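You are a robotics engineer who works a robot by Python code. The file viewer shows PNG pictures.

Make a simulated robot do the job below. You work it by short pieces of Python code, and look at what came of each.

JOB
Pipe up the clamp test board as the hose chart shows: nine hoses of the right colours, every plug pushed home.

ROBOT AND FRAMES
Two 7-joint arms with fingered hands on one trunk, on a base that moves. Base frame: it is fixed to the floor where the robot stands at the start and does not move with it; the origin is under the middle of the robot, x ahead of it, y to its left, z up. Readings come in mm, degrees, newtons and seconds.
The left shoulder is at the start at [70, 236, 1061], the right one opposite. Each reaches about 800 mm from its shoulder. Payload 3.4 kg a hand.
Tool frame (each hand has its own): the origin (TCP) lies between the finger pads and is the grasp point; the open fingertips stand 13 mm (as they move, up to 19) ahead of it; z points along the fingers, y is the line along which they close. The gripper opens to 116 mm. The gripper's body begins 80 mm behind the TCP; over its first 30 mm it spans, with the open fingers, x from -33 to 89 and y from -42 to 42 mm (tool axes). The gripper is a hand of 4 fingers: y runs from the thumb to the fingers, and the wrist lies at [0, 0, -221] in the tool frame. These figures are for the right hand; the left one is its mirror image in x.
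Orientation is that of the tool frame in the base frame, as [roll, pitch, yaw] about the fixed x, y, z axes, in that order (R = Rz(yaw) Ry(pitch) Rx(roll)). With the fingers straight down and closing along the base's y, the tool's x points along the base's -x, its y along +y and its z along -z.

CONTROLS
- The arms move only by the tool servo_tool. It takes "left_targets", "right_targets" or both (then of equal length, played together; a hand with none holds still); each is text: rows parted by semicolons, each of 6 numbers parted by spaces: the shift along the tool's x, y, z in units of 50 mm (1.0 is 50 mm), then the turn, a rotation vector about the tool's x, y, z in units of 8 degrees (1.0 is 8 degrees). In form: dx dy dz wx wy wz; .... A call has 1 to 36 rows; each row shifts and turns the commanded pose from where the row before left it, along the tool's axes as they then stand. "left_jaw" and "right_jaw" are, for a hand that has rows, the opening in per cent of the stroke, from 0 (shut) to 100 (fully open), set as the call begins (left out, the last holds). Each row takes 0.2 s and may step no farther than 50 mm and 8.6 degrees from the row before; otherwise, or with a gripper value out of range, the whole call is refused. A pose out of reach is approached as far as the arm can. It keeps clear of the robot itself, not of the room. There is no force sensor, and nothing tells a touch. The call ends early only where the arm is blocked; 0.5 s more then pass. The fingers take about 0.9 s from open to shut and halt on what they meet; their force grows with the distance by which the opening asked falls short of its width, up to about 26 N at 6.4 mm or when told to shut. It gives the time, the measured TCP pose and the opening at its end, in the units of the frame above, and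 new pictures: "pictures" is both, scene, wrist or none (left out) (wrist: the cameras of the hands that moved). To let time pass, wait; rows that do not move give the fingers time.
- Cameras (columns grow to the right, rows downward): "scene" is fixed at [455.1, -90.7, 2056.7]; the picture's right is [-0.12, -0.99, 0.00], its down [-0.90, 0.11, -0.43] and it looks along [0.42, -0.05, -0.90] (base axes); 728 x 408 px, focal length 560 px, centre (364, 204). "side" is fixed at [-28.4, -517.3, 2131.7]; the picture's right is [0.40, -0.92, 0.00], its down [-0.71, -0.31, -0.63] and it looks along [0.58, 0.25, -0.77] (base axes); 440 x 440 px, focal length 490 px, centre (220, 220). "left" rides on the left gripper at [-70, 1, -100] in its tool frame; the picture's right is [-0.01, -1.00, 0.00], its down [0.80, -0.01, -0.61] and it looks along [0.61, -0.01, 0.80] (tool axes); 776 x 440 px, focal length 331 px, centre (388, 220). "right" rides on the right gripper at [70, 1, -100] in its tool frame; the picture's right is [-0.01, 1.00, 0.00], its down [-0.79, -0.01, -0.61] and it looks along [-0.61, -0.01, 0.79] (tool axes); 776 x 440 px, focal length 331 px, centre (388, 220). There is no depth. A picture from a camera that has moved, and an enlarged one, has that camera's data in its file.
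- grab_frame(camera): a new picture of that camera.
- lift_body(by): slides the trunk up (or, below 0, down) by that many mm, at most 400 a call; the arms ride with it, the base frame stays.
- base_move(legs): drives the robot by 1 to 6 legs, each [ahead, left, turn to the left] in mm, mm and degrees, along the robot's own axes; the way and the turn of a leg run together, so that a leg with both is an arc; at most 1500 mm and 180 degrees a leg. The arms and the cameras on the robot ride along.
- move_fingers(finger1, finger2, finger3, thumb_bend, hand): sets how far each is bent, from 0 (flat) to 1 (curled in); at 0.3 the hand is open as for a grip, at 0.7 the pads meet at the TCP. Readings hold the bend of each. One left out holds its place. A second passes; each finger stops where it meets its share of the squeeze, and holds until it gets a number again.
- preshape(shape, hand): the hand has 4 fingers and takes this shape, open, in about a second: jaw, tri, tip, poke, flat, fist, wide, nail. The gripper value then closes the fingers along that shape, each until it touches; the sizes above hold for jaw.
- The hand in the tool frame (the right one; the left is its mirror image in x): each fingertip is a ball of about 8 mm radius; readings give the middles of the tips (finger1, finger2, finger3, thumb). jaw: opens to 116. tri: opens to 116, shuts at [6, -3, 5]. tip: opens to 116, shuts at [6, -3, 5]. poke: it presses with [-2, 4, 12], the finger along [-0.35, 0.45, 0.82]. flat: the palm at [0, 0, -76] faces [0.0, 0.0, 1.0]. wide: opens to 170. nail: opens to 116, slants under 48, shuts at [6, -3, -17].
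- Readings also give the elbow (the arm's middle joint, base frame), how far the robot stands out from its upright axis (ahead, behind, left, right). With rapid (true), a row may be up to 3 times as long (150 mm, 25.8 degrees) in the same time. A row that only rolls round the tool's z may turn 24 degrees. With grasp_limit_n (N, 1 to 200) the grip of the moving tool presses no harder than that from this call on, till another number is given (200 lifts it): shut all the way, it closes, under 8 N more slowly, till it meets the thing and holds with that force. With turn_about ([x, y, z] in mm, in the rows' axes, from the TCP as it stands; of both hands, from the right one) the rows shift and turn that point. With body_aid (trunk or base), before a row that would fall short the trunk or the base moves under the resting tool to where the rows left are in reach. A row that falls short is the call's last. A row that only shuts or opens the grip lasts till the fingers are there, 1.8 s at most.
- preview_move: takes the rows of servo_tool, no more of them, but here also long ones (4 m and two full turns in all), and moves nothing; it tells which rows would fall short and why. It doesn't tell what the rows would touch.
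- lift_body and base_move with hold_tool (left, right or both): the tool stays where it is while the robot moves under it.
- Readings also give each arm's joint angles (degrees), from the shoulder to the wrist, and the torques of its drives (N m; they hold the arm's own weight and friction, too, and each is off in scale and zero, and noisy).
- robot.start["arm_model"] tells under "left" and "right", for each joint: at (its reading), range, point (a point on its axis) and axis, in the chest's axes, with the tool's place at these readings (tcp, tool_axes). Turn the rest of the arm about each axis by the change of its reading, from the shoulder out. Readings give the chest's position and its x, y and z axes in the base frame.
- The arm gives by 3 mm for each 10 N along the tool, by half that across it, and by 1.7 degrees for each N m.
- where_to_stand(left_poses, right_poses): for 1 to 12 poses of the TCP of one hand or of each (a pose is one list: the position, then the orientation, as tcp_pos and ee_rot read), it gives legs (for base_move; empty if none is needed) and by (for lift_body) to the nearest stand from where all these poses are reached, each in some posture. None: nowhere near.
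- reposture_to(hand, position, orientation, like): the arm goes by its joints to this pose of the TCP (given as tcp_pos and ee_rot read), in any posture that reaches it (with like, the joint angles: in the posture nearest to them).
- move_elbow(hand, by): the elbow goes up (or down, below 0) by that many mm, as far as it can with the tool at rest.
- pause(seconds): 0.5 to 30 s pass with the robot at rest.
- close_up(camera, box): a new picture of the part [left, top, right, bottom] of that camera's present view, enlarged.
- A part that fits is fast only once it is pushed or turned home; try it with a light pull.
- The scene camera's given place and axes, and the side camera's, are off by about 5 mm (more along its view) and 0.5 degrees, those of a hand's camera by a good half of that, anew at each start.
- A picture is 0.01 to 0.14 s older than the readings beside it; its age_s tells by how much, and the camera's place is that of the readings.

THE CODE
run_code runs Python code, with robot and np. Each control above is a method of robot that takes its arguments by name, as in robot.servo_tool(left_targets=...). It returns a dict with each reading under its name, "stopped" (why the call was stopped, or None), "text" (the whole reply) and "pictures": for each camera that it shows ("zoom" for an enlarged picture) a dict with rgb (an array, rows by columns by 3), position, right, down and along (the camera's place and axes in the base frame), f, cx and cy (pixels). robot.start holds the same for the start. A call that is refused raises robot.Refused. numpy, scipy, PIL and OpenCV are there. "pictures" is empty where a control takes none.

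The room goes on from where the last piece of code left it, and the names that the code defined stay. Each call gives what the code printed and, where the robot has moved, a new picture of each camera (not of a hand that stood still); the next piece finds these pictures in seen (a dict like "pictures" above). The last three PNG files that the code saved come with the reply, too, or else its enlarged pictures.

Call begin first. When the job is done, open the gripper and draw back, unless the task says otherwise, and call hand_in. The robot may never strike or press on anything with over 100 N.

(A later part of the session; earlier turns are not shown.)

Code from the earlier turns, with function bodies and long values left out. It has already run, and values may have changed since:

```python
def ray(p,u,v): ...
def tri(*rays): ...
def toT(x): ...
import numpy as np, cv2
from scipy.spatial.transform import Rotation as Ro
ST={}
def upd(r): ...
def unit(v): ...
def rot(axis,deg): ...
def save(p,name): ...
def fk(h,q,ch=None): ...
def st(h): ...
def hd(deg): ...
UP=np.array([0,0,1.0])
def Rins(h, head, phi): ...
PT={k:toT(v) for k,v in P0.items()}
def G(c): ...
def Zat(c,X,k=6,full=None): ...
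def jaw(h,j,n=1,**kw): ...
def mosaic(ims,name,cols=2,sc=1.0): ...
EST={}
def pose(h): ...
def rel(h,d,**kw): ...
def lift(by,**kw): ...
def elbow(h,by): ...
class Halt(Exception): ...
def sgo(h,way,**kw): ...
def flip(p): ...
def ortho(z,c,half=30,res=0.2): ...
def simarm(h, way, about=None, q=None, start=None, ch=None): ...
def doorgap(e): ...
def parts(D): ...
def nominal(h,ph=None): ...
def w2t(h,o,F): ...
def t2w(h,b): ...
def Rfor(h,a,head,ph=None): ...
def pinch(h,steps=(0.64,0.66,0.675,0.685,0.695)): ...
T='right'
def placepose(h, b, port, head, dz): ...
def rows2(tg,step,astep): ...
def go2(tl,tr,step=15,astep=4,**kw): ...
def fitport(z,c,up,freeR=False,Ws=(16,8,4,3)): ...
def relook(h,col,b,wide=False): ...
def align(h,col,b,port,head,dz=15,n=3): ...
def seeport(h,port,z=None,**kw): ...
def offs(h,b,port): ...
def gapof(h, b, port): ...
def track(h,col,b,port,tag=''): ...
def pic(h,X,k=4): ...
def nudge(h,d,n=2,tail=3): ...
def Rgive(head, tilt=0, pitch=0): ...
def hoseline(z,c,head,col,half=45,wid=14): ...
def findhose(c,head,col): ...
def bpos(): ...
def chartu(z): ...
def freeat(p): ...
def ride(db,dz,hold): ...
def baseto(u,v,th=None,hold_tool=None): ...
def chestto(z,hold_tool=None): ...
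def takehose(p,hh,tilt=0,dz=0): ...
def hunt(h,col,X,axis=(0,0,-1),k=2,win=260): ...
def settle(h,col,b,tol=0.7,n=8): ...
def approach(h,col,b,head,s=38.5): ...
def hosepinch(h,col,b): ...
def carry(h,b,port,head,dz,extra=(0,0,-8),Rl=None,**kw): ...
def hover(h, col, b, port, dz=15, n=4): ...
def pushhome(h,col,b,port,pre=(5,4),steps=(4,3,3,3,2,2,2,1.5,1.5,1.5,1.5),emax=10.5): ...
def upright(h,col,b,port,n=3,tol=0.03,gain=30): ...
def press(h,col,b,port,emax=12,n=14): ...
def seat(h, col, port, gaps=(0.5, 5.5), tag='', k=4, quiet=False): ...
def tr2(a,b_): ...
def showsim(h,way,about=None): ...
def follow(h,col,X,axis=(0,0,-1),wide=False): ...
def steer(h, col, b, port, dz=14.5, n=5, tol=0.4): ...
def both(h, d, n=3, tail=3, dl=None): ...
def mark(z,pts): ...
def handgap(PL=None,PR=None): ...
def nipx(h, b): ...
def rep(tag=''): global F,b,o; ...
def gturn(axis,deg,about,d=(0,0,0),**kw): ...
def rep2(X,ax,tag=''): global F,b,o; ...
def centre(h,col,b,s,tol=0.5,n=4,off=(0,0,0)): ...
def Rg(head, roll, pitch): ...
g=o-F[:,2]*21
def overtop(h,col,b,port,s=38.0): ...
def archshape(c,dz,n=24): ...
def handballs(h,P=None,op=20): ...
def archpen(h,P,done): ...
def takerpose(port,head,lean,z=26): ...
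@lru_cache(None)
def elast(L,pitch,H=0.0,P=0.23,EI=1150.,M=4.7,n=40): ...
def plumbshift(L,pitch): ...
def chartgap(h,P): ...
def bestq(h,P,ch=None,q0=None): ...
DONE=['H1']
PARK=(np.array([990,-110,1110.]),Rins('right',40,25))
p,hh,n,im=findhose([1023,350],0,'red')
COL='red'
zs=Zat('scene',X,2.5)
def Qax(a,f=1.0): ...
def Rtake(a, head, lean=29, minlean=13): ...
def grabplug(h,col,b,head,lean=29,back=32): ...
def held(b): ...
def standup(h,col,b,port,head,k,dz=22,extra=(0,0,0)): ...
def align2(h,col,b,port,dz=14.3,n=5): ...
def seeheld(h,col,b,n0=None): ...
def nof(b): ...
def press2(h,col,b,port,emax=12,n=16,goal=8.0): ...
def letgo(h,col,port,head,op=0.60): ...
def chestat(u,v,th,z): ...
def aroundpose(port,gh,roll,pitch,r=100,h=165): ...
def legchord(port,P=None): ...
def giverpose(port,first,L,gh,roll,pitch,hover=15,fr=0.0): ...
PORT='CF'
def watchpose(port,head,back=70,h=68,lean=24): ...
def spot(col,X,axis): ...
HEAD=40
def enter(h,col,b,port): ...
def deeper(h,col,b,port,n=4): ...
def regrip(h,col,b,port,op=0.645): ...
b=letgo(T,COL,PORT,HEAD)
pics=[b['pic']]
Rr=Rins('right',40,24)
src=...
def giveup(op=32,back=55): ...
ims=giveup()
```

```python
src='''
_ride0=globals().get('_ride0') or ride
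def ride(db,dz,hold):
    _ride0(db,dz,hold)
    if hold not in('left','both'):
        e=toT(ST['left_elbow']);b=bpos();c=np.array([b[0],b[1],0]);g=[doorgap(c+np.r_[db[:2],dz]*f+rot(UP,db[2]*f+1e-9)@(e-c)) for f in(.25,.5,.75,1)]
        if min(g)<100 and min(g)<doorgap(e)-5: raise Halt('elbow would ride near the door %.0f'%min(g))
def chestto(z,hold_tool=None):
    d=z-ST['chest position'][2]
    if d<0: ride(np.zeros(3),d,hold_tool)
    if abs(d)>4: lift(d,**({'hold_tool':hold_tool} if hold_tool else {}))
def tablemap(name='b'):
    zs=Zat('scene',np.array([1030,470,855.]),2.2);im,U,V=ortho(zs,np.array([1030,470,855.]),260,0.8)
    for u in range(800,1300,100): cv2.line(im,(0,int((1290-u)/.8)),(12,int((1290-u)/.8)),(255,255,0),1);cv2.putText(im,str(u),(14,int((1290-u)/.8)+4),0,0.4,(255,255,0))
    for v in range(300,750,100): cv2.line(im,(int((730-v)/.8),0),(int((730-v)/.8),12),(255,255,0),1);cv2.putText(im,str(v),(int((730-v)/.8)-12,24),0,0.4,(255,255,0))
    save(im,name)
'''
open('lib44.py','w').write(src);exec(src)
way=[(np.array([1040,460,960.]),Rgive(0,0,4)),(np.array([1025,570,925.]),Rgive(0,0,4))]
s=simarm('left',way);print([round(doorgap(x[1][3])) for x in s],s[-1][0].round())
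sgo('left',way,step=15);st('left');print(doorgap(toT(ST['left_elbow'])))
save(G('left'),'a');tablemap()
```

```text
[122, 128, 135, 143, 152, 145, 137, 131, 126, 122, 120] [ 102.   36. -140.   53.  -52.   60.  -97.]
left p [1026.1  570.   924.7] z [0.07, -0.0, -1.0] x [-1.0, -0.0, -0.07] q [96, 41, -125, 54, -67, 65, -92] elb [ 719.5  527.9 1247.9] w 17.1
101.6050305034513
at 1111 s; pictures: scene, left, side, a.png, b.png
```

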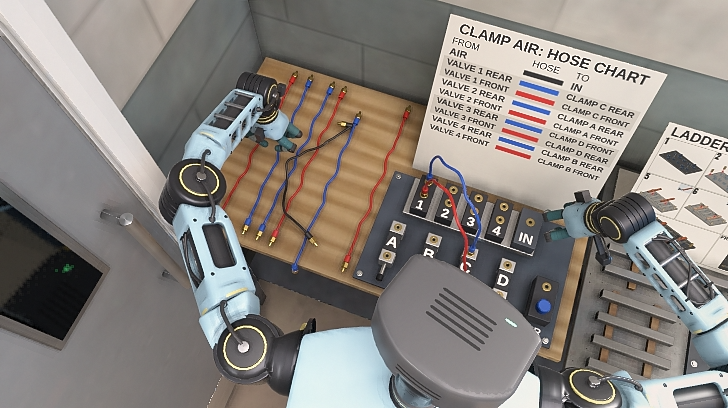

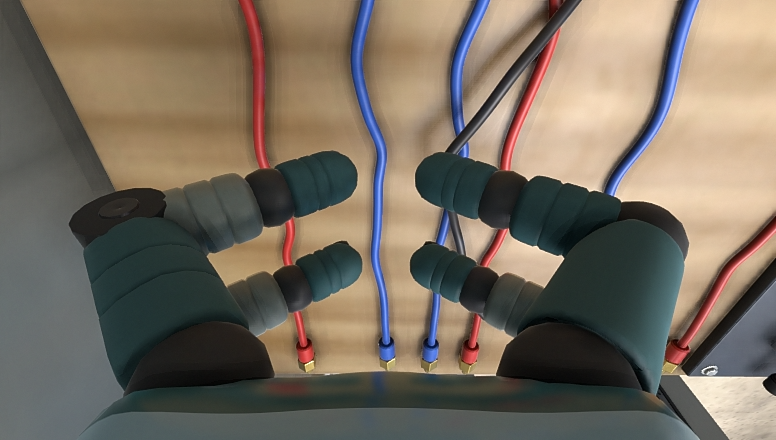

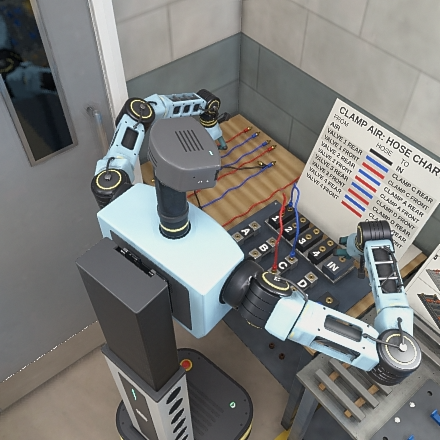

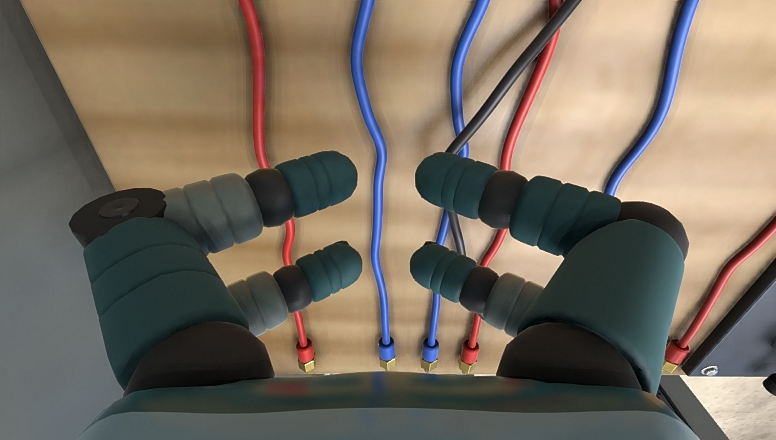

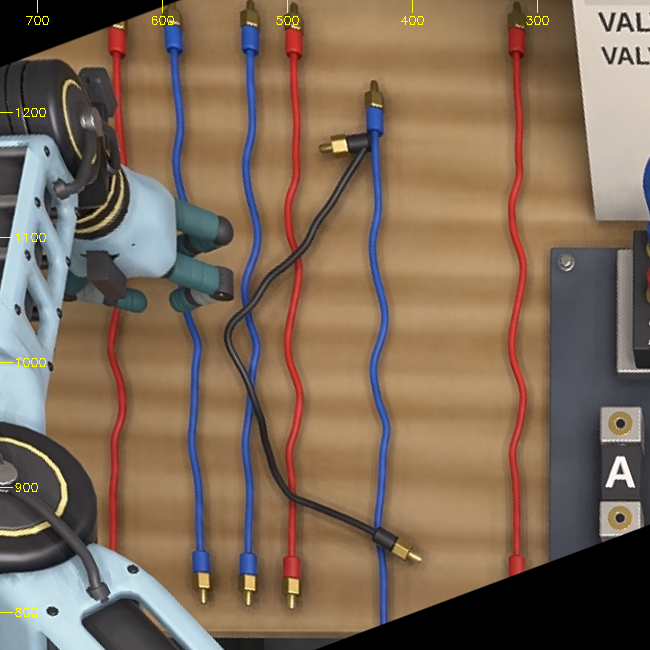

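```python
COL='blue';jaw('left',12)
p,hh,n,im=findhose([1032,578],5,COL);print(p,hh,n)
ims=takehose(p,hh,0,0);print(doorgap(toT(ST['left_elbow'])))
mosaic([im]+ims,'a',3)
```

```text
[1032.   578.2  855. ] 16.29837956417326 31
down e [-1.5 -0.9 -0.6]
[[-18.6, 7.7, -15.5], [18.4, 6.4, -15.8], [19.4, -6.8, -15.8], [-19.4, -6.9, -16.2]]
[[-19.7, 7.6, -15.4], [18.4, 6.4, -15.8], [19.4, -6.8, -15.8], [-19.4, -6.9, -16.2]]
152.6720707163362
at 1119 s; pictures: scene, left, side, a.png
```

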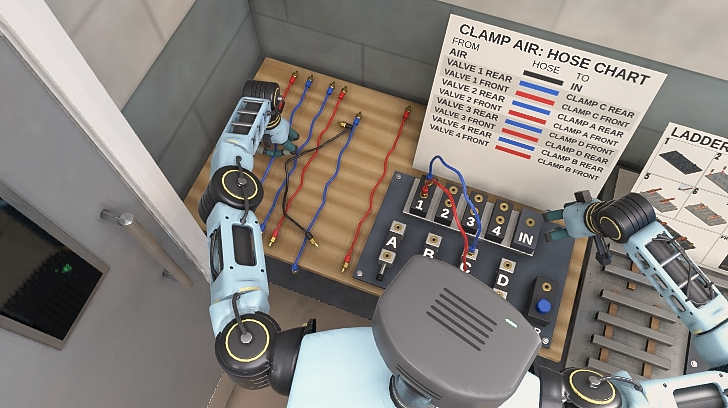

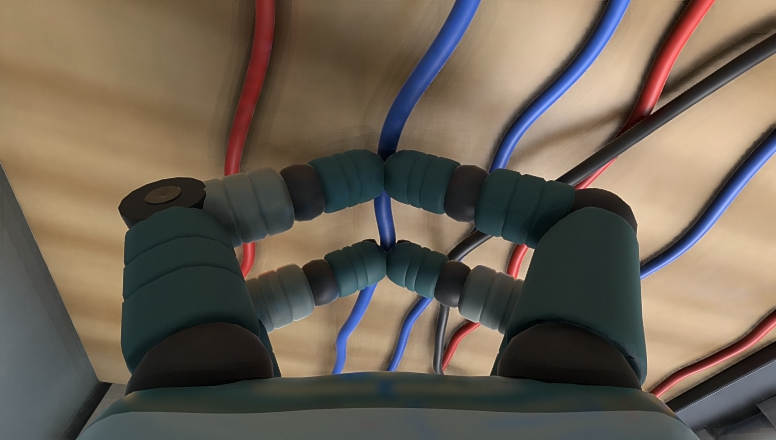

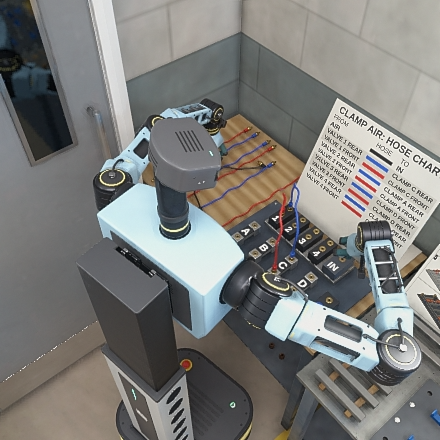

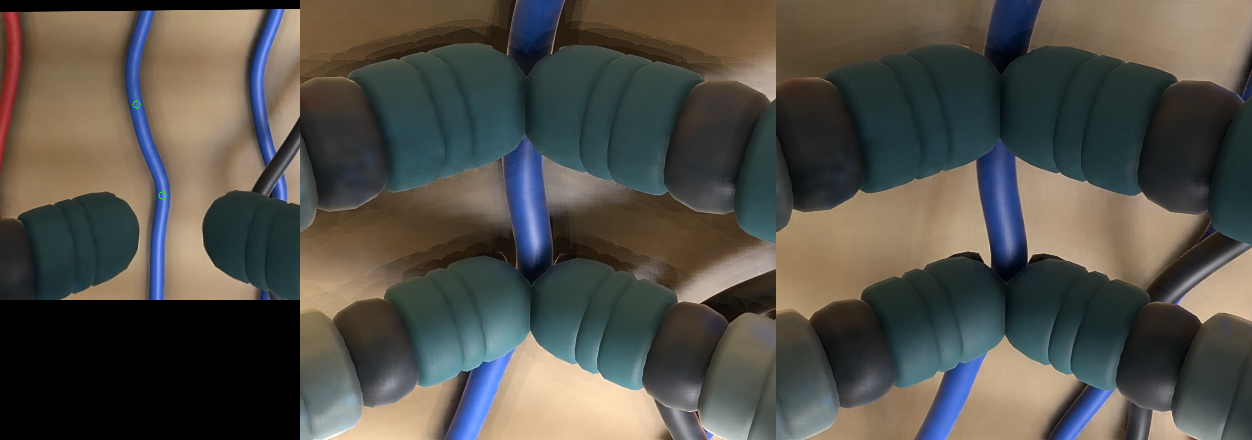

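```python
chestto(1420)
way=[(np.array([1035,545,1130.]),Rg(12,0,0)),(np.array([1010,430,1200.]),Rg(5,15,0))]
s=simarm('left',way);print([round(doorgap(x[1][3])) for x in s],s[-1][0].round())
sgo('left',way,step=10,astep=3,tail=2);st('left')
X=np.array([1010,430,1080.]);zs=Zat('scene',X,2.5);zd=Zat('side',X,3);mosaic([zs,zd],'a')
for base_ in((503,88,10,1420),(467,68,10,1400)):
  ch=chestat(*base_);print(base_)
  for ro in(15,35):
    for pi in(-15,):
        P=giverpose('2R',True,205,-35,ro,pi,fr=0.9);Ph=(P[0]+[0,0,200],P[1]);print(' 2R',ro,pi,P[0].round(),[handgap(P,takerpose('2R',t,29,36))[0] for t in(65,80,95)],archpen('left',P,DONE),chartgap('left',P),bestq('left',P,ch),bestq('left',Ph,ch)[0])
    P=giverpose('AR',False,168,-35,ro,12,fr=0.9);print(' AR',ro,P[0].round(),[handgap(P,takerpose('AR',t,29,36))[0] for t in(0,15,30)],archpen('left',P,DONE),chartgap('left',P),round(legchord('2R',P)),bestq('left',P,ch))
  for port,t in(('2R',80),('AR',0),('AR',20)): print(' ',port,t,bestq('right',takerpose(port,t,29),ch),bestq('right',takerpose(port,t,13,60),ch)[0],chartgap('right',takerpose(port,t,15,60)))
```

```text
[157, 150, 146, 143, 141, 134, 129, 124, 120, 117, 115, 113] [ 108.   43. -119.   73.  -58.   74.  -74.]
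left p [1009.7  428.7 1201.4] z [0.02, -0.26, -0.97] x [-1.0, -0.09, 0.0] q [109, 44, -120, 74, -58, 74, -73] elb [ 703.9  538.8 1469.2] w 0.2
(503, 88, 10, 1420)
 2R 15 -15 [ 987.  187. 1129.] [49.0, 66.0, 82.0] {'H1': 51, 'H2': 65} 127 (21, [87, -1, -106, 44, -65, 92, -90], [805.0, 348.0, 1399.0]) 8
 AR 15 [1000.  180. 1075.] [72.0, 66.0, 56.0] {'H1': 11, 'H2': 23} 128 160 (43, [77, 21, -96, 75, -86, 63, -85], [773.0, 447.0, 1357.0])
 2R 35 -15 [ 985.  184. 1130.] [64.0, 78.0, 90.0] {'H1': 50, 'H2': 66} 108 (10, [80, -10, -102, 12, -54, 103, -107], [799.0, 302.0, 1366.0]) 0
 AR 35 [ 998.  177. 1076.] [72.0, 68.0, 62.0] {'H1': 13, 'H2': 27} 116 160 (40, [72, 17, -92, 56, -62, 71, -109], [775.0, 429.0, 1337.0])
  2R 80 (34, [50, 21, -76, 55, 82, -45, -137], [829.0, -165.0, 1254.0]) 39 34
  AR 0 (18, [41, -4, -93, 66, 14, -75, 7], [779.0, -54.0, 1216.0]) 21 189
  AR 20 (28, [34, 5, -83, 76, 7, -67, -18], [765.0, -102.0, 1193.0]) 26 183
(467, 68, 10, 1400)
 2R 15 -15 [ 987.  187. 1129.] [49.0, 66.0, 82.0] {'H1': 51, 'H2': 65} 127 (-2, [85, -15, -102, 12, -71, 101, -106], [764.0, 262.0, 1370.0]) -11
 AR 15 [1000.  180. 1075.] [72.0, 66.0, 56.0] {'H1': 11, 'H2': 23} 128 160 (40, [79, 18, -95, 65, -80, 66, -93], [746.0, 414.0, 1348.0])
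 2R 35 -15 [ 985.  184. 1130.] [64.0, 78.0, 90.0] {'H1': 50, 'H2': 66} 108 (-21, [83, -9, -102, 11, -54, 103, -108], [766.0, 291.0, 1360.0]) -24
 AR 35 [ 998.  177. 1076.] [72.0, 68.0, 62.0] {'H1': 13, 'H2': 27} 116 160 (32, [75, 10, -92, 38, -58, 78, -118], [753.0, 376.0, 1330.0])
  2R 80 (26, [54, 11, -72, 39, 85, -50, -145], [804.0, -137.0, 1247.0]) 28 34
  AR 0 (14, [44, -9, -88, 58, 15, -73, 0], [747.0, -52.0, 1209.0]) 16 189
  AR 20 (24, [41, 1, -84, 70, 14, -66, -20], [751.0, -99.0, 1195.0]) 21 183
at 1130 s; pictures: scene, right, left, side, a.png
```

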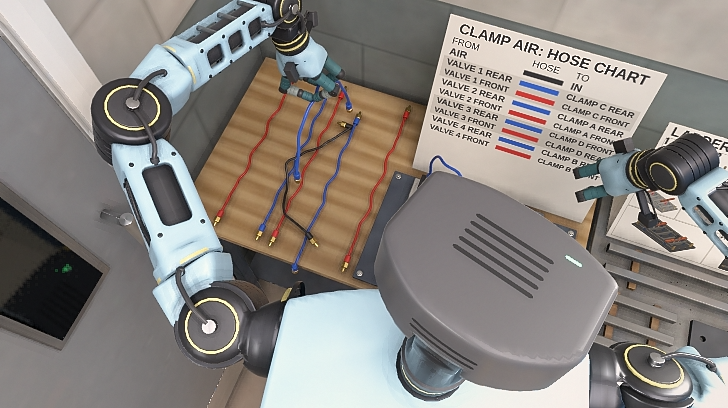

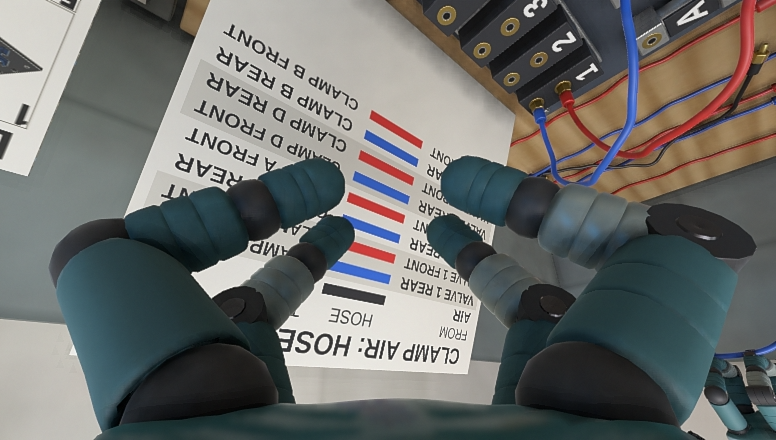

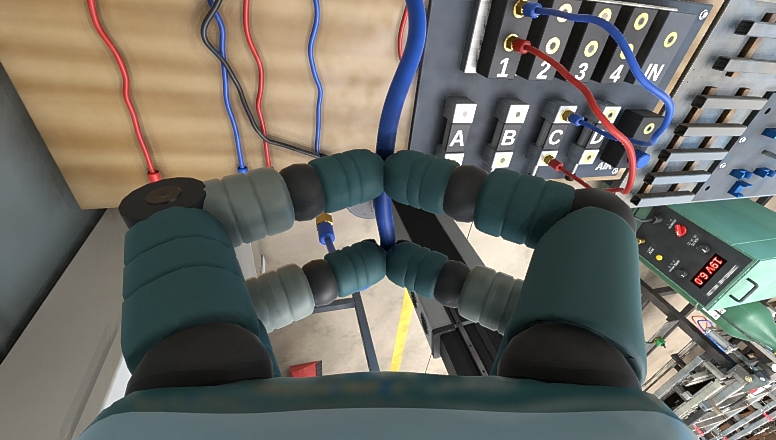

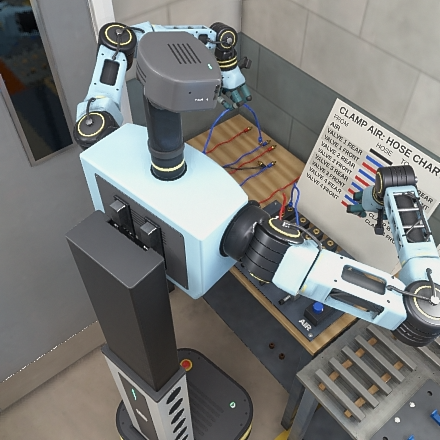

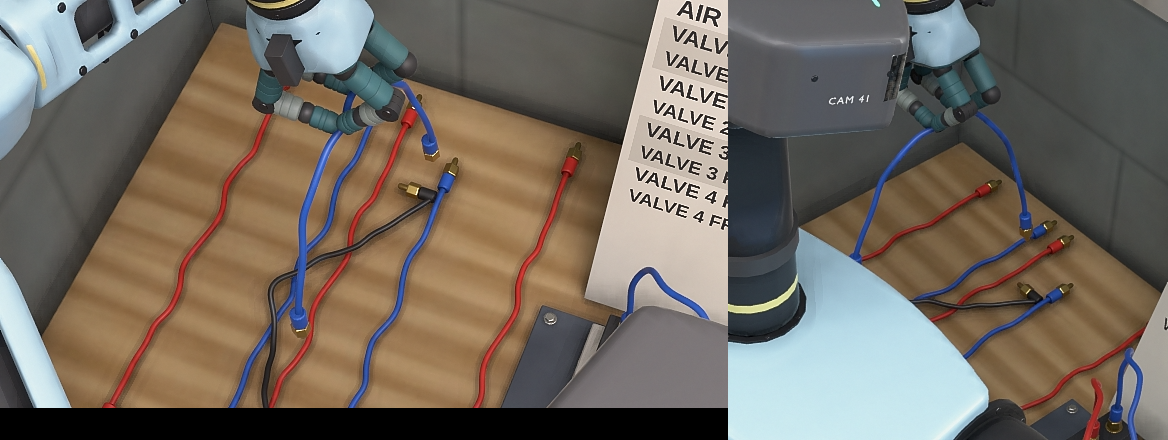

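```python
pl,Rl=pose('left')
a1=tr2((431,140),(1025,213));a2=tr2((432,155),(1027,230));print(a1,a2);print('first top rel',rot(UP,-5)@(a1[0]-(pl+Rl@[-19,0,-12])))
gl=G('left');c1=tri(ray(zs,299,312),ray(gl,327,240));print(c1);print('second top rel',rot(UP,-5)@(c1[0]-(pl+Rl@[19,0,-12])))
print(elast(205,0),elast(195,0),elast(170,0),elast(180,0))
```

```text
(array([1107.6,  409.3, 1051.5]), [0.6373146681384043, 0.6373146681382902]) (array([1113.5,  410.7, 1021.5]), [0.34540162477759684, 0.3454016247779276])
first top rel [  76.8  -31.  -161.5]
(array([ 893.8,  438.9, 1086.7]), [0.3397422758228561, 0.33974227582272476])
second top rel [ -95.7   17.2 -126.4]
[ 96.6 163.    8.1] [ 96.  152.8   9.4] [ 94.  127.2  13.3] [ 94.9 137.5  11.6]
at 1132 s; pictures: none, as the robot has not moved
```

```python
src='''
def legoff(first,pitch,gh):
    # shoulder of the hanging plug from the pinching finger pair
    o,L=LEG[0] if first else LEG[1];pi=-pitch if first else pitch;d=elast(L,pi)-elast(L,0);u=unit([o[0],o[1],0]);tl=np.radians(elast(L,pi)[2]+4)
    return rot(UP,gh+1e-9)@(np.array(o,float)+u*(d[0]+29*np.sin(tl))-UP*(d[1]+29*np.cos(tl))),rot(UP,gh+1e-9)@(u*np.sin(tl)-UP*np.cos(tl))
def hangpose(port,first,gh,roll,pitch,hover=50):
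    R=Rg(gh,roll,pitch);return PT[port]+[0,0,hover]-legoff(first,pitch,gh)[0]-R@np.array([-19. if first else 19.,0,-12]),R
def otherplug(P,first,gh,pitch):
    return P[0]+P[1]@np.array([19. if first else -19.,0,-12])+legoff(not first,pitch,gh)[0]
def upby(P,dz): return (P[0]+[0,0,dz],P[1])
'''
open('lib45.py','w').write(src);exec(src)
LEG=[((77,-31,-161),200),((-96,17,-126),170)]
PORT='2R';HEAD=80;GH=-20
PL=hangpose(PORT,True,GH,15,-10,55);PH_=hangpose(PORT,True,GH,18,0,220);print(PL[0],otherplug(PL,True,GH,-10),PH_[0])
W=watchpose(PORT,HEAD,95,85);print(archpen('right',W,DONE),chartgap('right',W),handgap(PL,W))
sgo('right',[(np.array([1030,-60,1100.]),Rins('right',65,24)),W],step=22);st('right')
sgo('left',[(np.array([1000,380,PH_[0][2]]),Rg(-8,18,0)),PH_],step=10,astep=3,tail=2);st('left')
sgo('left',[upby(PL,25)],step=7,astep=2,tail=3)
mosaic([flip(G('right')),Zat('side',np.array([1000,180,1030.]),3)],'a')
```

```text
[ 980.7  197.2 1155.7] [ 867.   263.1 1026.5] [ 975.3  202.2 1308.8]
{'H1': 41, 'H2': 92} 56 (129.0, 11, 9)
right p [1040.3   27.5  993.6] z [0.07, 0.4, -0.91] x [-0.16, -0.9, -0.41] q [47, 44, -68, 85, 75, -58, -127] elb [ 805.1 -269.  1274.4] w 28.3
left p [ 974.2  203.8 1308. ] z [-0.11, -0.29, -0.95] x [-0.94, 0.34, 0.0] q [116, 22, -107, 80, -49, 81, -69] elb [ 755.4  453.2 1518.5] w 0.2
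at 1150 s; pictures: scene, right, left, side, a.png
```

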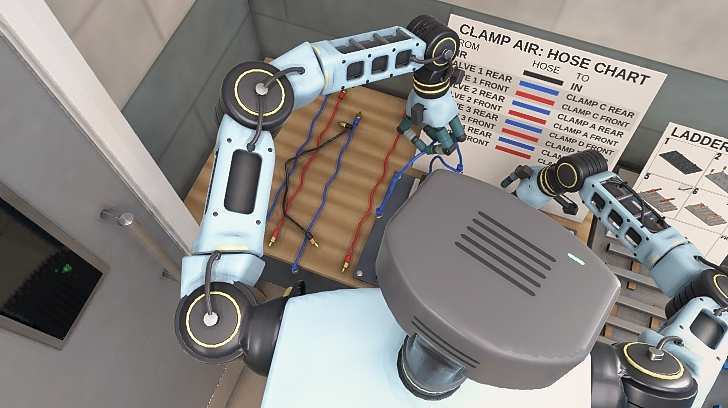

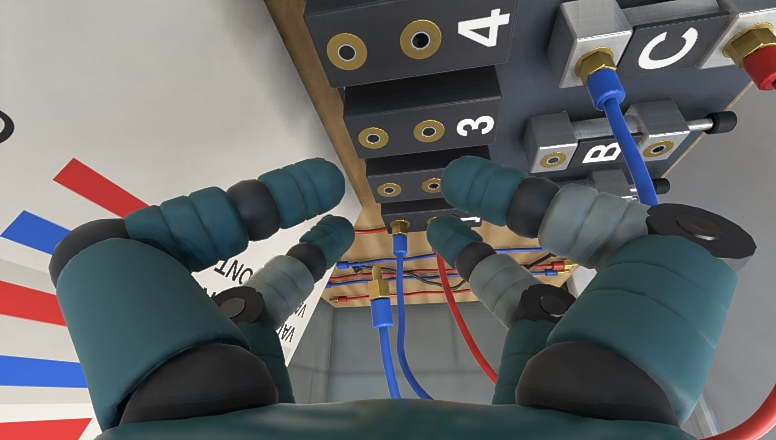

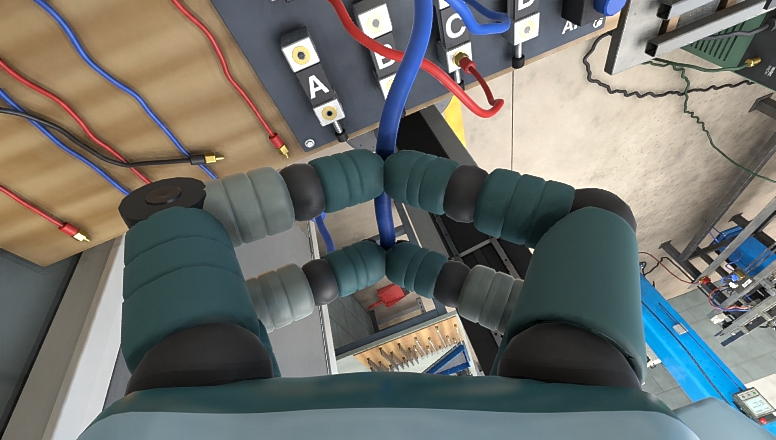

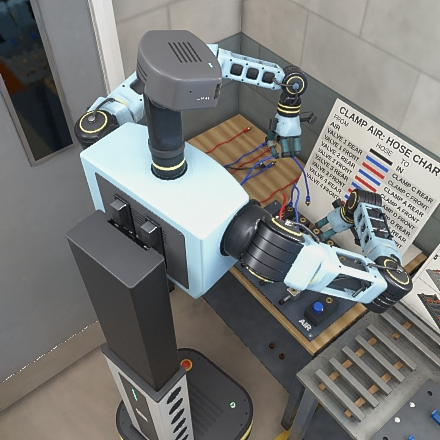

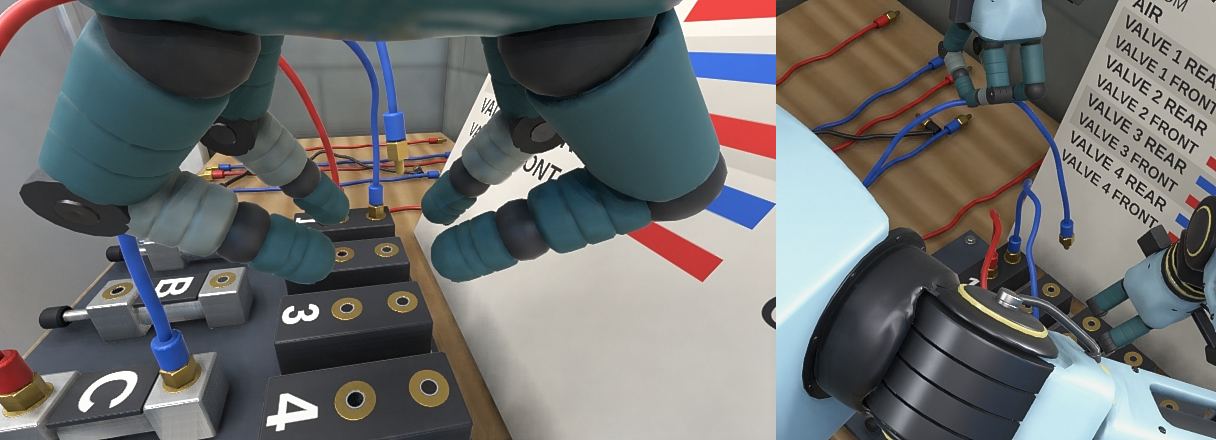

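```python
b=spot(COL,PT[PORT]+[0,0,80],legoff(True,-10,GH)[1]);o,F=t2w(T,b)
d=PT[PORT]+[0,0,42]-o;rel('left',d,step=5,tail=3)
b=follow(T,COL,o+d,F[:,2],wide=True);b=settle(T,COL,b);o,F=t2w(T,b);print(o-PT[PORT],F[:,2].round(3))
b,pics=grabplug(T,COL,b,HEAD,lean=29)
b=standup(T,COL,b,PORT,HEAD,2.0)
b,ok=align2(T,COL,b,PORT);print(ok)
mosaic(pics+[b['pic'],pic(T,PT[PORT]+[0,0,15],3)],'a',4)
```

```text
settled amp 0.5 after 0 s -1.4 n -91.3 y -7.9 phi 30.5 yaw -7.0 fit 190/230 sc 0.82
  plug at [ 5.9 -4.4 78. ] [0.104, -0.131, -0.986] tilt 9.6
  settled amp 0.2 after 0 s 33.7 n -99.9 y 4.1 phi 30.0 yaw -7.5 fit 163/201 sc 0.66
[-0.6  1.6 41.8] [ 0.1 -0.1 -1. ]
  handgap (46.0, 11, 6) arches {'H1': 16, 'H2': 35}
  err right [ 1.8 -3.  -1.7] 0.3
  settled amp 0.6 after 0 s 17.7 n -32.5 y -0.0 phi 28.3 yaw -0.2 fit 234/278 sc 0.68
  centred s 22.7 n 1.1 y -0.2 phi 27.6 yaw -0.1 fit 256/313 sc 0.67
tips [[-19.7, 13.0, 5.8], [-18.5, -12.9, 5.7]]
  pinched s 23.9 n 0.5 y 0.8 phi 27.7 yaw -3.8 fit 219/261
  shift [ 20.9 -13.    6.9] handgap (61.0, 11, 6) arches {'H1': 45, 'H2': 47}
  stood s 23.7 n 1.0 y 0.7 phi 27.7 yaw -3.6 fit 211/274 [0.004, 0.002, -1.0]
   s 23.7 n 0.9 y 0.7 phi 27.8 yaw -3.7 fit 213/274 | tip [ 1.1  0.3 10.1] axis [0.005, -0.001] 120
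   s 23.8 n 0.8 y 0.8 phi 27.8 yaw -3.7 fit 213/274 | tip [-0.  -0.   4.7] axis [-0.003, -0.002] 107
True
at 1174 s; pictures: scene, right, left, side, a.png
```

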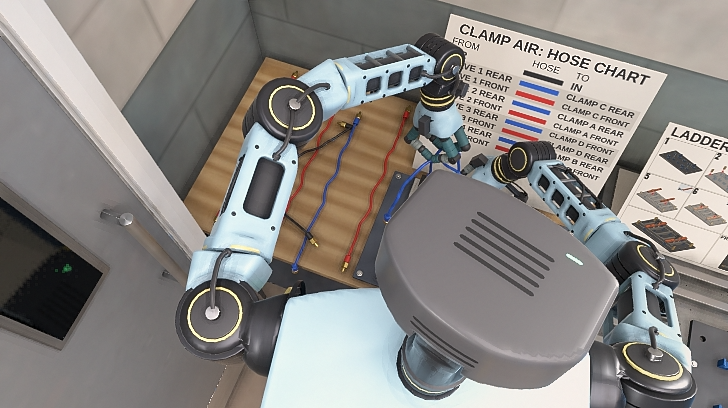

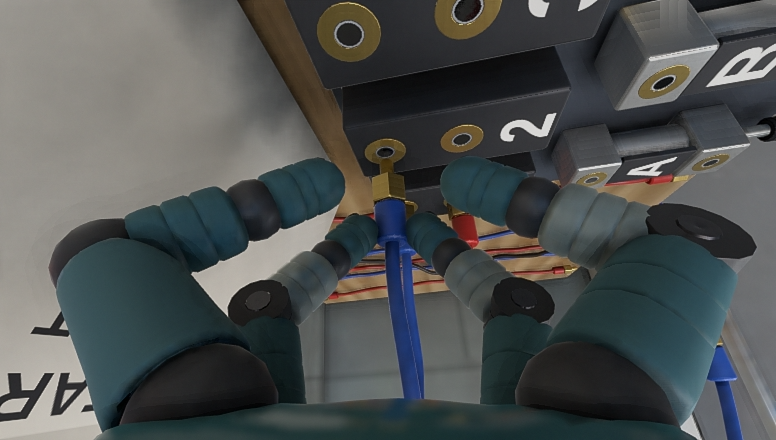

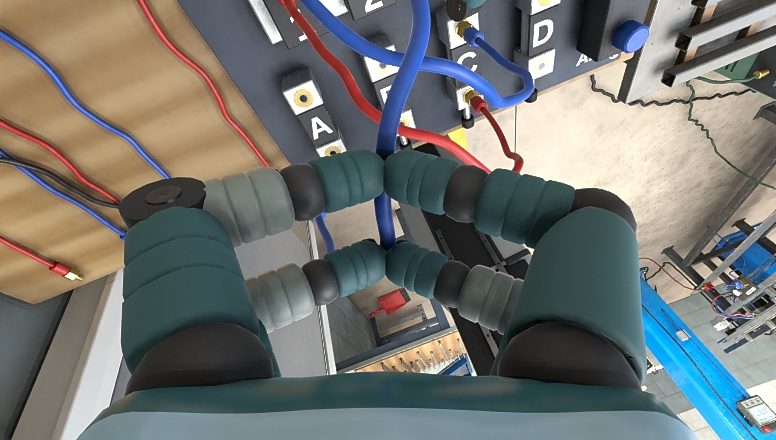

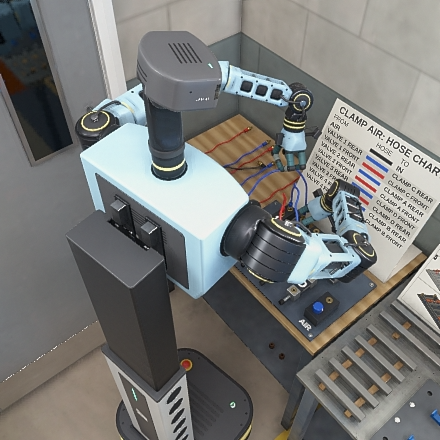

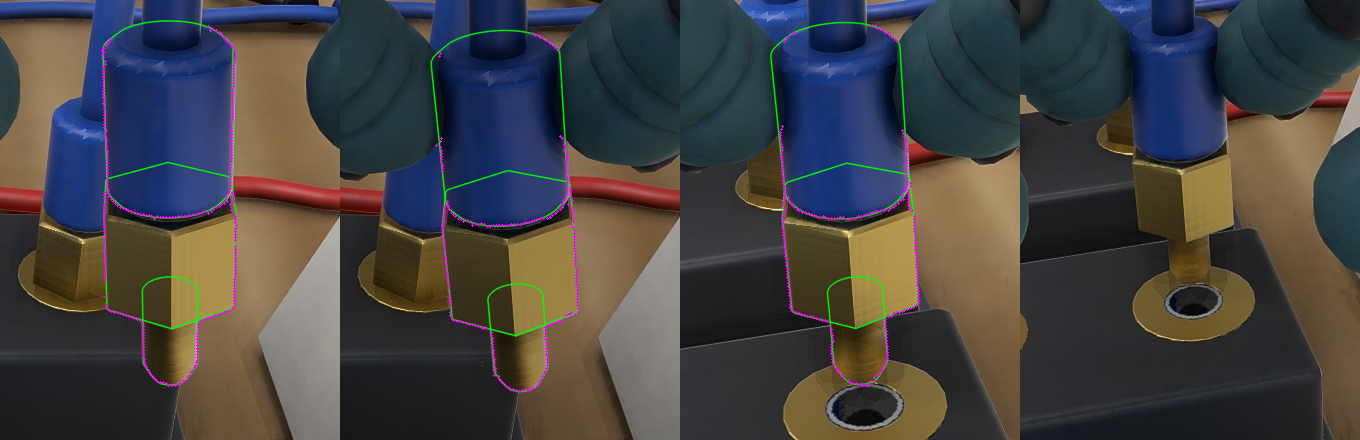

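```python
src='''
def finish(b):
    b,ok,pics=enter(T,COL,b,PORT)
    if not ok: return b,False,pics+[pic(T,PT[PORT]+[0,0,15],3)]
    b=deeper(T,COL,b,PORT);pics=[b['pic']]
    b=regrip(T,COL,b,PORT);pics.append(b['pic'])
    if b['sh'][2]>7.5 or b['n']<110 or np.hypot(*b['aw'][:2])>0.16: return b,False,pics+[pic(T,PT[PORT]+[0,0,20],3)]
    b,ok,p2=press2(T,COL,b,PORT);return b,ok,pics+p2[-2:]
'''
open('lib46.py','w').write(src);exec(src)
b,ok,pics=finish(b);print(ok);mosaic(pics,'a',4)
```

```text
in s 23.6 n -0.3 y 0.9 fit 206/253 gap 8.1 lat 2.0 [-0.013, -0.096] 101 e [ 0.2  0.  -0.6] [[13.0, 5.8], [-12.9, 5.7]]
 in s 22.9 n -1.6 y 0.4 fit 179/233 gap 7.0 lat 1.2 [-0.021, -0.066] 94 e [ 0.7 -0.2  0.7] [[11.2, 5.5], [-11.9, 4.6]]
 in s 22.1 n -0.5 y 0.4 fit 181/239 gap 6.2 lat 1.3 [0.001, -0.027] 88 e [0.5 0.3 1.1] [[11.2, 5.5], [-11.9, 4.6]]
 in s 21.3 n -0.1 y 0.5 fit 183/238 gap 5.6 lat 1.7 [-0.015, -0.015] 86 e [ 0.5 -0.3  2.4] [[11.2, 5.5], [-11.9, 4.6]]
 deeper s 19.0 n -2.0 y -1.0 fit 191/222 gap 5.3 lat 1.1 [-0.077, -0.067] 88 e [-0.1 -0.   0.5] [[9.6, 6.5], [-13.5, 7.8]]
 deeper s 17.5 n -3.1 y -1.1 fit 173/216 gap 5.3 lat 1.5 [-0.068, -0.072] 88 e [ 2.1 -0.6  2. ] [[9.6, 6.5], [-13.5, 7.8]]
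 over s 33.9 n 0.2 y 1.7 fit 217/269 gap 5.4 lat 2.3 [0.048, -0.071] 86 e [0.1 0.2 0.5] [[10.1, 5.0], [-9.0, 5.2]]
-3.0 s 33.7 n -1.4 y 1.6 fit 213/270 gap 5.2 lat 1.3 [0.034, -0.082] 84 e [-0.2  0.1  2.8] [[10.1, 5.0], [-10.3, 5.3]]
-3.0 s 33.4 n 0.4 y 2.0 fit 225/270 gap 4.6 lat 1.5 [0.033, -0.052] 85 e [-0.1  1.9  4.1] [[9.0, 5.7], [-9.8, 6.5]]
-3.0 s 33.7 n 1.0 y 1.5 fit 192/235 gap 1.9 lat 0.6 [0.021, 0.025] 85 e [-0.1  0.5  3.9] [[9.0, 5.7], [-9.8, 6.5]]
-3.0 s 33.7 n 0.1 y 1.5 fit 196/239 gap 0.3 lat 2.3 [0.008, -0.015] 85 e [-0.5 -1.3  6.6] [[9.2, 6.1], [-9.8, 6.5]]
-1.5 s 32.2 n 1.2 y 1.4 fit 205/249 gap 0.2 lat 2.4 [0.006, -0.009] 85 e [0.2 0.5 7.7] [[8.9, 3.8], [-10.3, 4.1]]
-1.5 s 32.0 n 1.2 y 1.4 fit 206/256 gap 0.1 lat 2.5 [0.006, -0.007] 85 e [0.3 0.6 9.5] [[8.9, 3.8], [-10.3, 4.1]]
True
at 1198 s; pictures: scene, right, left, side, a.png
```

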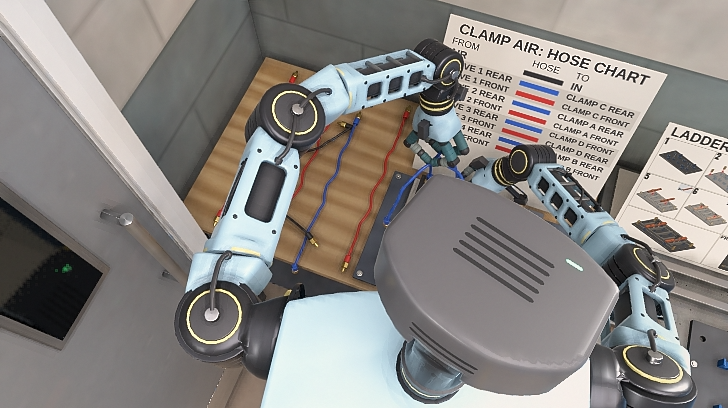

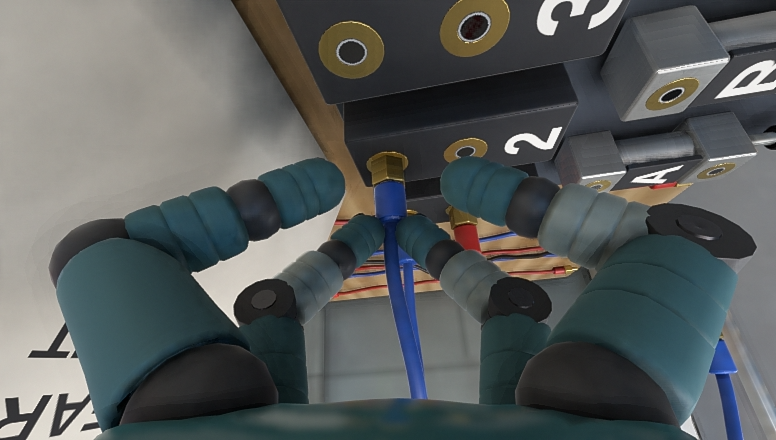

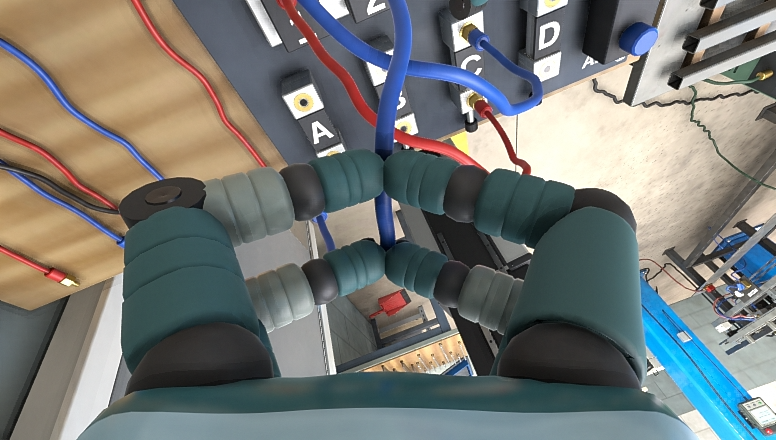

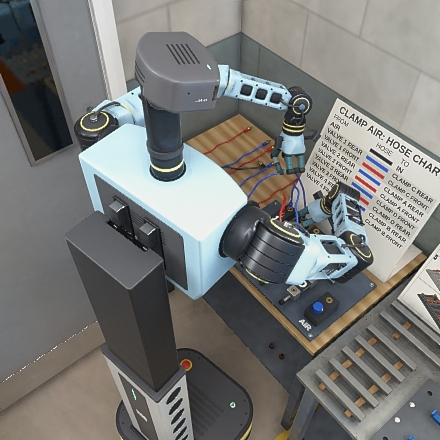

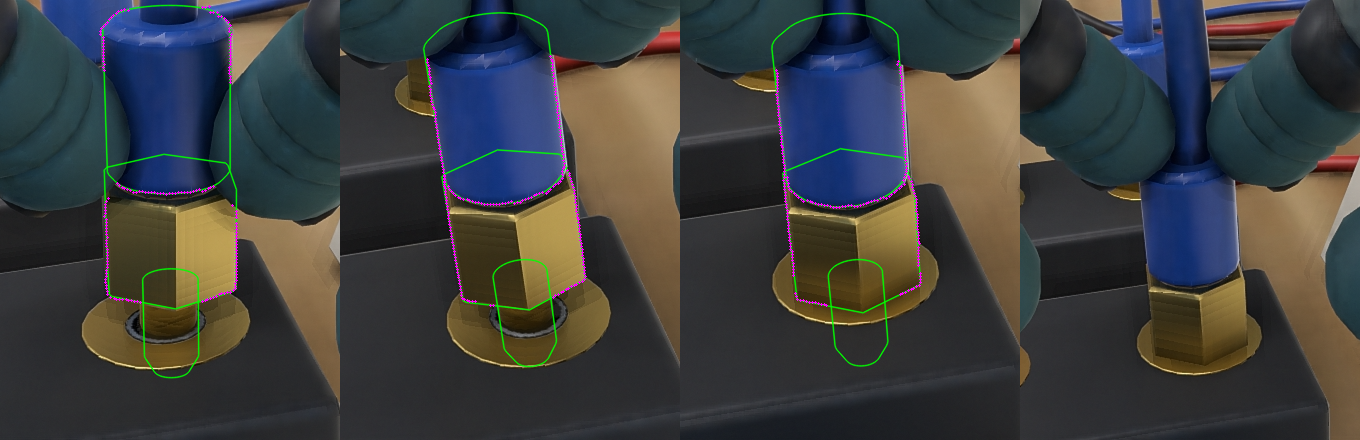

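```python
b=letgo(T,COL,PORT,HEAD);pics=[b['pic']]
p,R=pose(T);sgo(T,[(p-hd(HEAD)*70+[0,0,30],R),(np.array([1010,-70,1120.]),Rins('right',55,24))],step=18)
for gh in(-30,-15,0,15):
  for pi in(10,25):
    P=hangpose('AR',False,gh,20,pi,45);u=-unit(legoff(False,pi,gh)[1]*[1,1,0]);P2=(P[0]-u*25+[0,0,-30],P[1])
    print(gh,pi,P[0].round(),archpen('left',P,DONE),archpen('left',P2,DONE),round(legchord('2R',P)),[handgap(P,takerpose('AR',t,15,65))[0] for t in(0,20)],[handgap(P2,takerpose('AR',t,30,36))[0] for t in(0,20)],bestq('left',P)[0])
mosaic(pics,'a')
```

```text
free s 35.9 n 0.8 y 1.4 fit 241/285 gap 0.1 lat 1.2 [0.013, -0.008] 85 e [ 0.1  0.2 -1.4] [[22.9, 5.4], [-22.1, 5.9]]
-30 10 [1024.  154. 1095.] {'H1': 19, 'H2': 36} {'H1': -4, 'H2': 9} 170 [61.0, 58.0] [81.0, 73.0] 36
-30 25 [1014.  163. 1112.] {'H1': 38, 'H2': 43} {'H1': 23, 'H2': 25} 194 [29.0, 32.0] [68.0, 58.0] 51
-15 10 [1041.  180. 1095.] {'H1': 28, 'H2': 48} {'H1': 10, 'H2': 19} 173 [61.0, 60.0] [86.0, 79.0] 40
-15 25 [1029.  186. 1112.] {'H1': 43, 'H2': 52} {'H1': 32, 'H2': 32} 196 [26.0, 30.0] [64.0, 66.0] 53
0 10 [1050.  209. 1095.] {'H1': 43, 'H2': 61} {'H1': 28, 'H2': 31} 184 [58.0, 61.0] [87.0, 84.0] 42
0 25 [1037.  212. 1112.] {'H1': 54, 'H2': 64} {'H1': 44, 'H2': 37} 205 [21.0, 27.0] [56.0, 67.0] 49
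15 10 [1052.  240. 1095.] {'H1': 59, 'H2': 76} {'H1': 41, 'H2': 45} 201 [54.0, 59.0] [84.0, 86.0] 49
15 25 [1038.  239. 1112.] {'H1': 65, 'H2': 76} {'H1': 52, 'H2': 46} 218 [15.0, 23.0] [49.0, 59.0] 45
at 1208 s; pictures: scene, right, side, a.png
```

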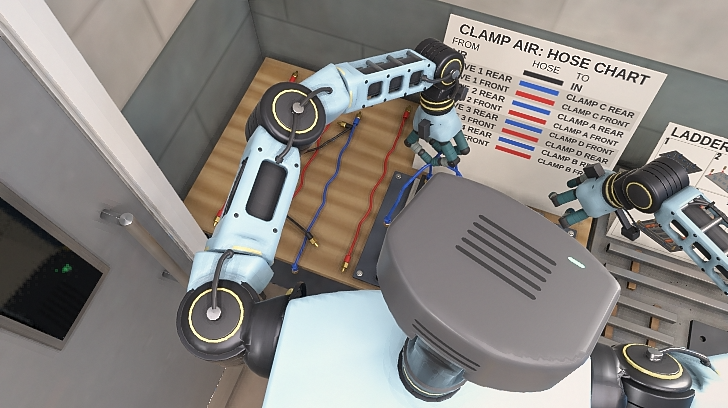

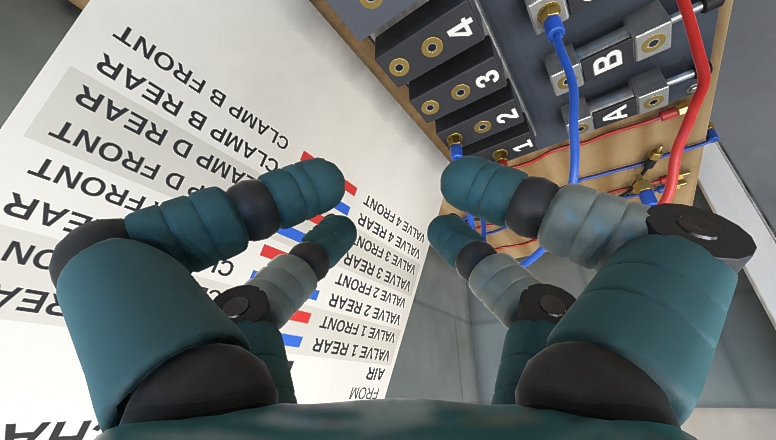

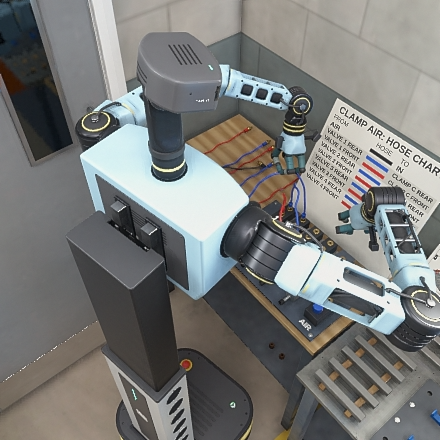

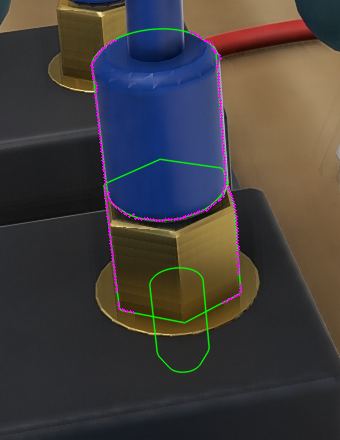

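```python
PORT='AR';HEAD=15;GH=-20;PL=hangpose('AR',False,GH,20,4,38);print(PL[0],legchord('2R',PL),archpen('left',PL,DONE))
sgo('left',[PL],step=6,astep=2,tail=2)
W=watchpose(PORT,HEAD,70,66);Rr=W[1]
way=[(np.array([915,-20,1150.]),Rins('right',35,24)),(np.array([845,130,1120.]),Rr),(np.array([835,200,1020.]),Rr),W]
def pathpen(h,way):
    out=[];a_=pose(h)
    for w in way:
        rv=Ro.from_matrix(a_[1].T@w[1]).as_rotvec();out.append(min(min(archpen(h,(a_[0]+(w[0]-a_[0])*f,a_[1]@Ro.from_rotvec(rv*f).as_matrix()),DONE).values()) for f in np.linspace(.1,1,10)));a_=w
    return out
print(pathpen('right',way));showsim('right',way)
sgo('right',way,step=20);st('right')
b=spot(COL,PT[PORT]+[0,0,38],legoff(False,4,GH)[1])
mosaic([flip(G('right')),b['pic']],'a')
```

```text
[1040.2  168.1 1080.2] 154.70902330596564 {'H1': 12, 'H2': 37}
[113, 55, 49, 59]
right q [38, 9, -90, 95, 14, -85, -6] margin 1 err 0 elb [ 783. -118. 1196.] wr [ 761.  184. 1160.] | every row is in reach
right p [846.5 207.4 958.1] z [0.39, 0.11, -0.92] x [-0.88, -0.24, -0.4] q [38, 10, -90, 97, 14, -85, -5] elb [ 782.7 -118.6 1199.8] w 28.3
  settled amp 0.2 after 0 s 34.0 n -84.2 y -11.1 phi 25.5 yaw -0.2 fit 189/214 sc 0.81
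  plug at [14.1 -6.5 30. ] [-0.028, -0.01, -1.0] tilt 1.7
at 1219 s; pictures: scene, right, left, side, a.png
```

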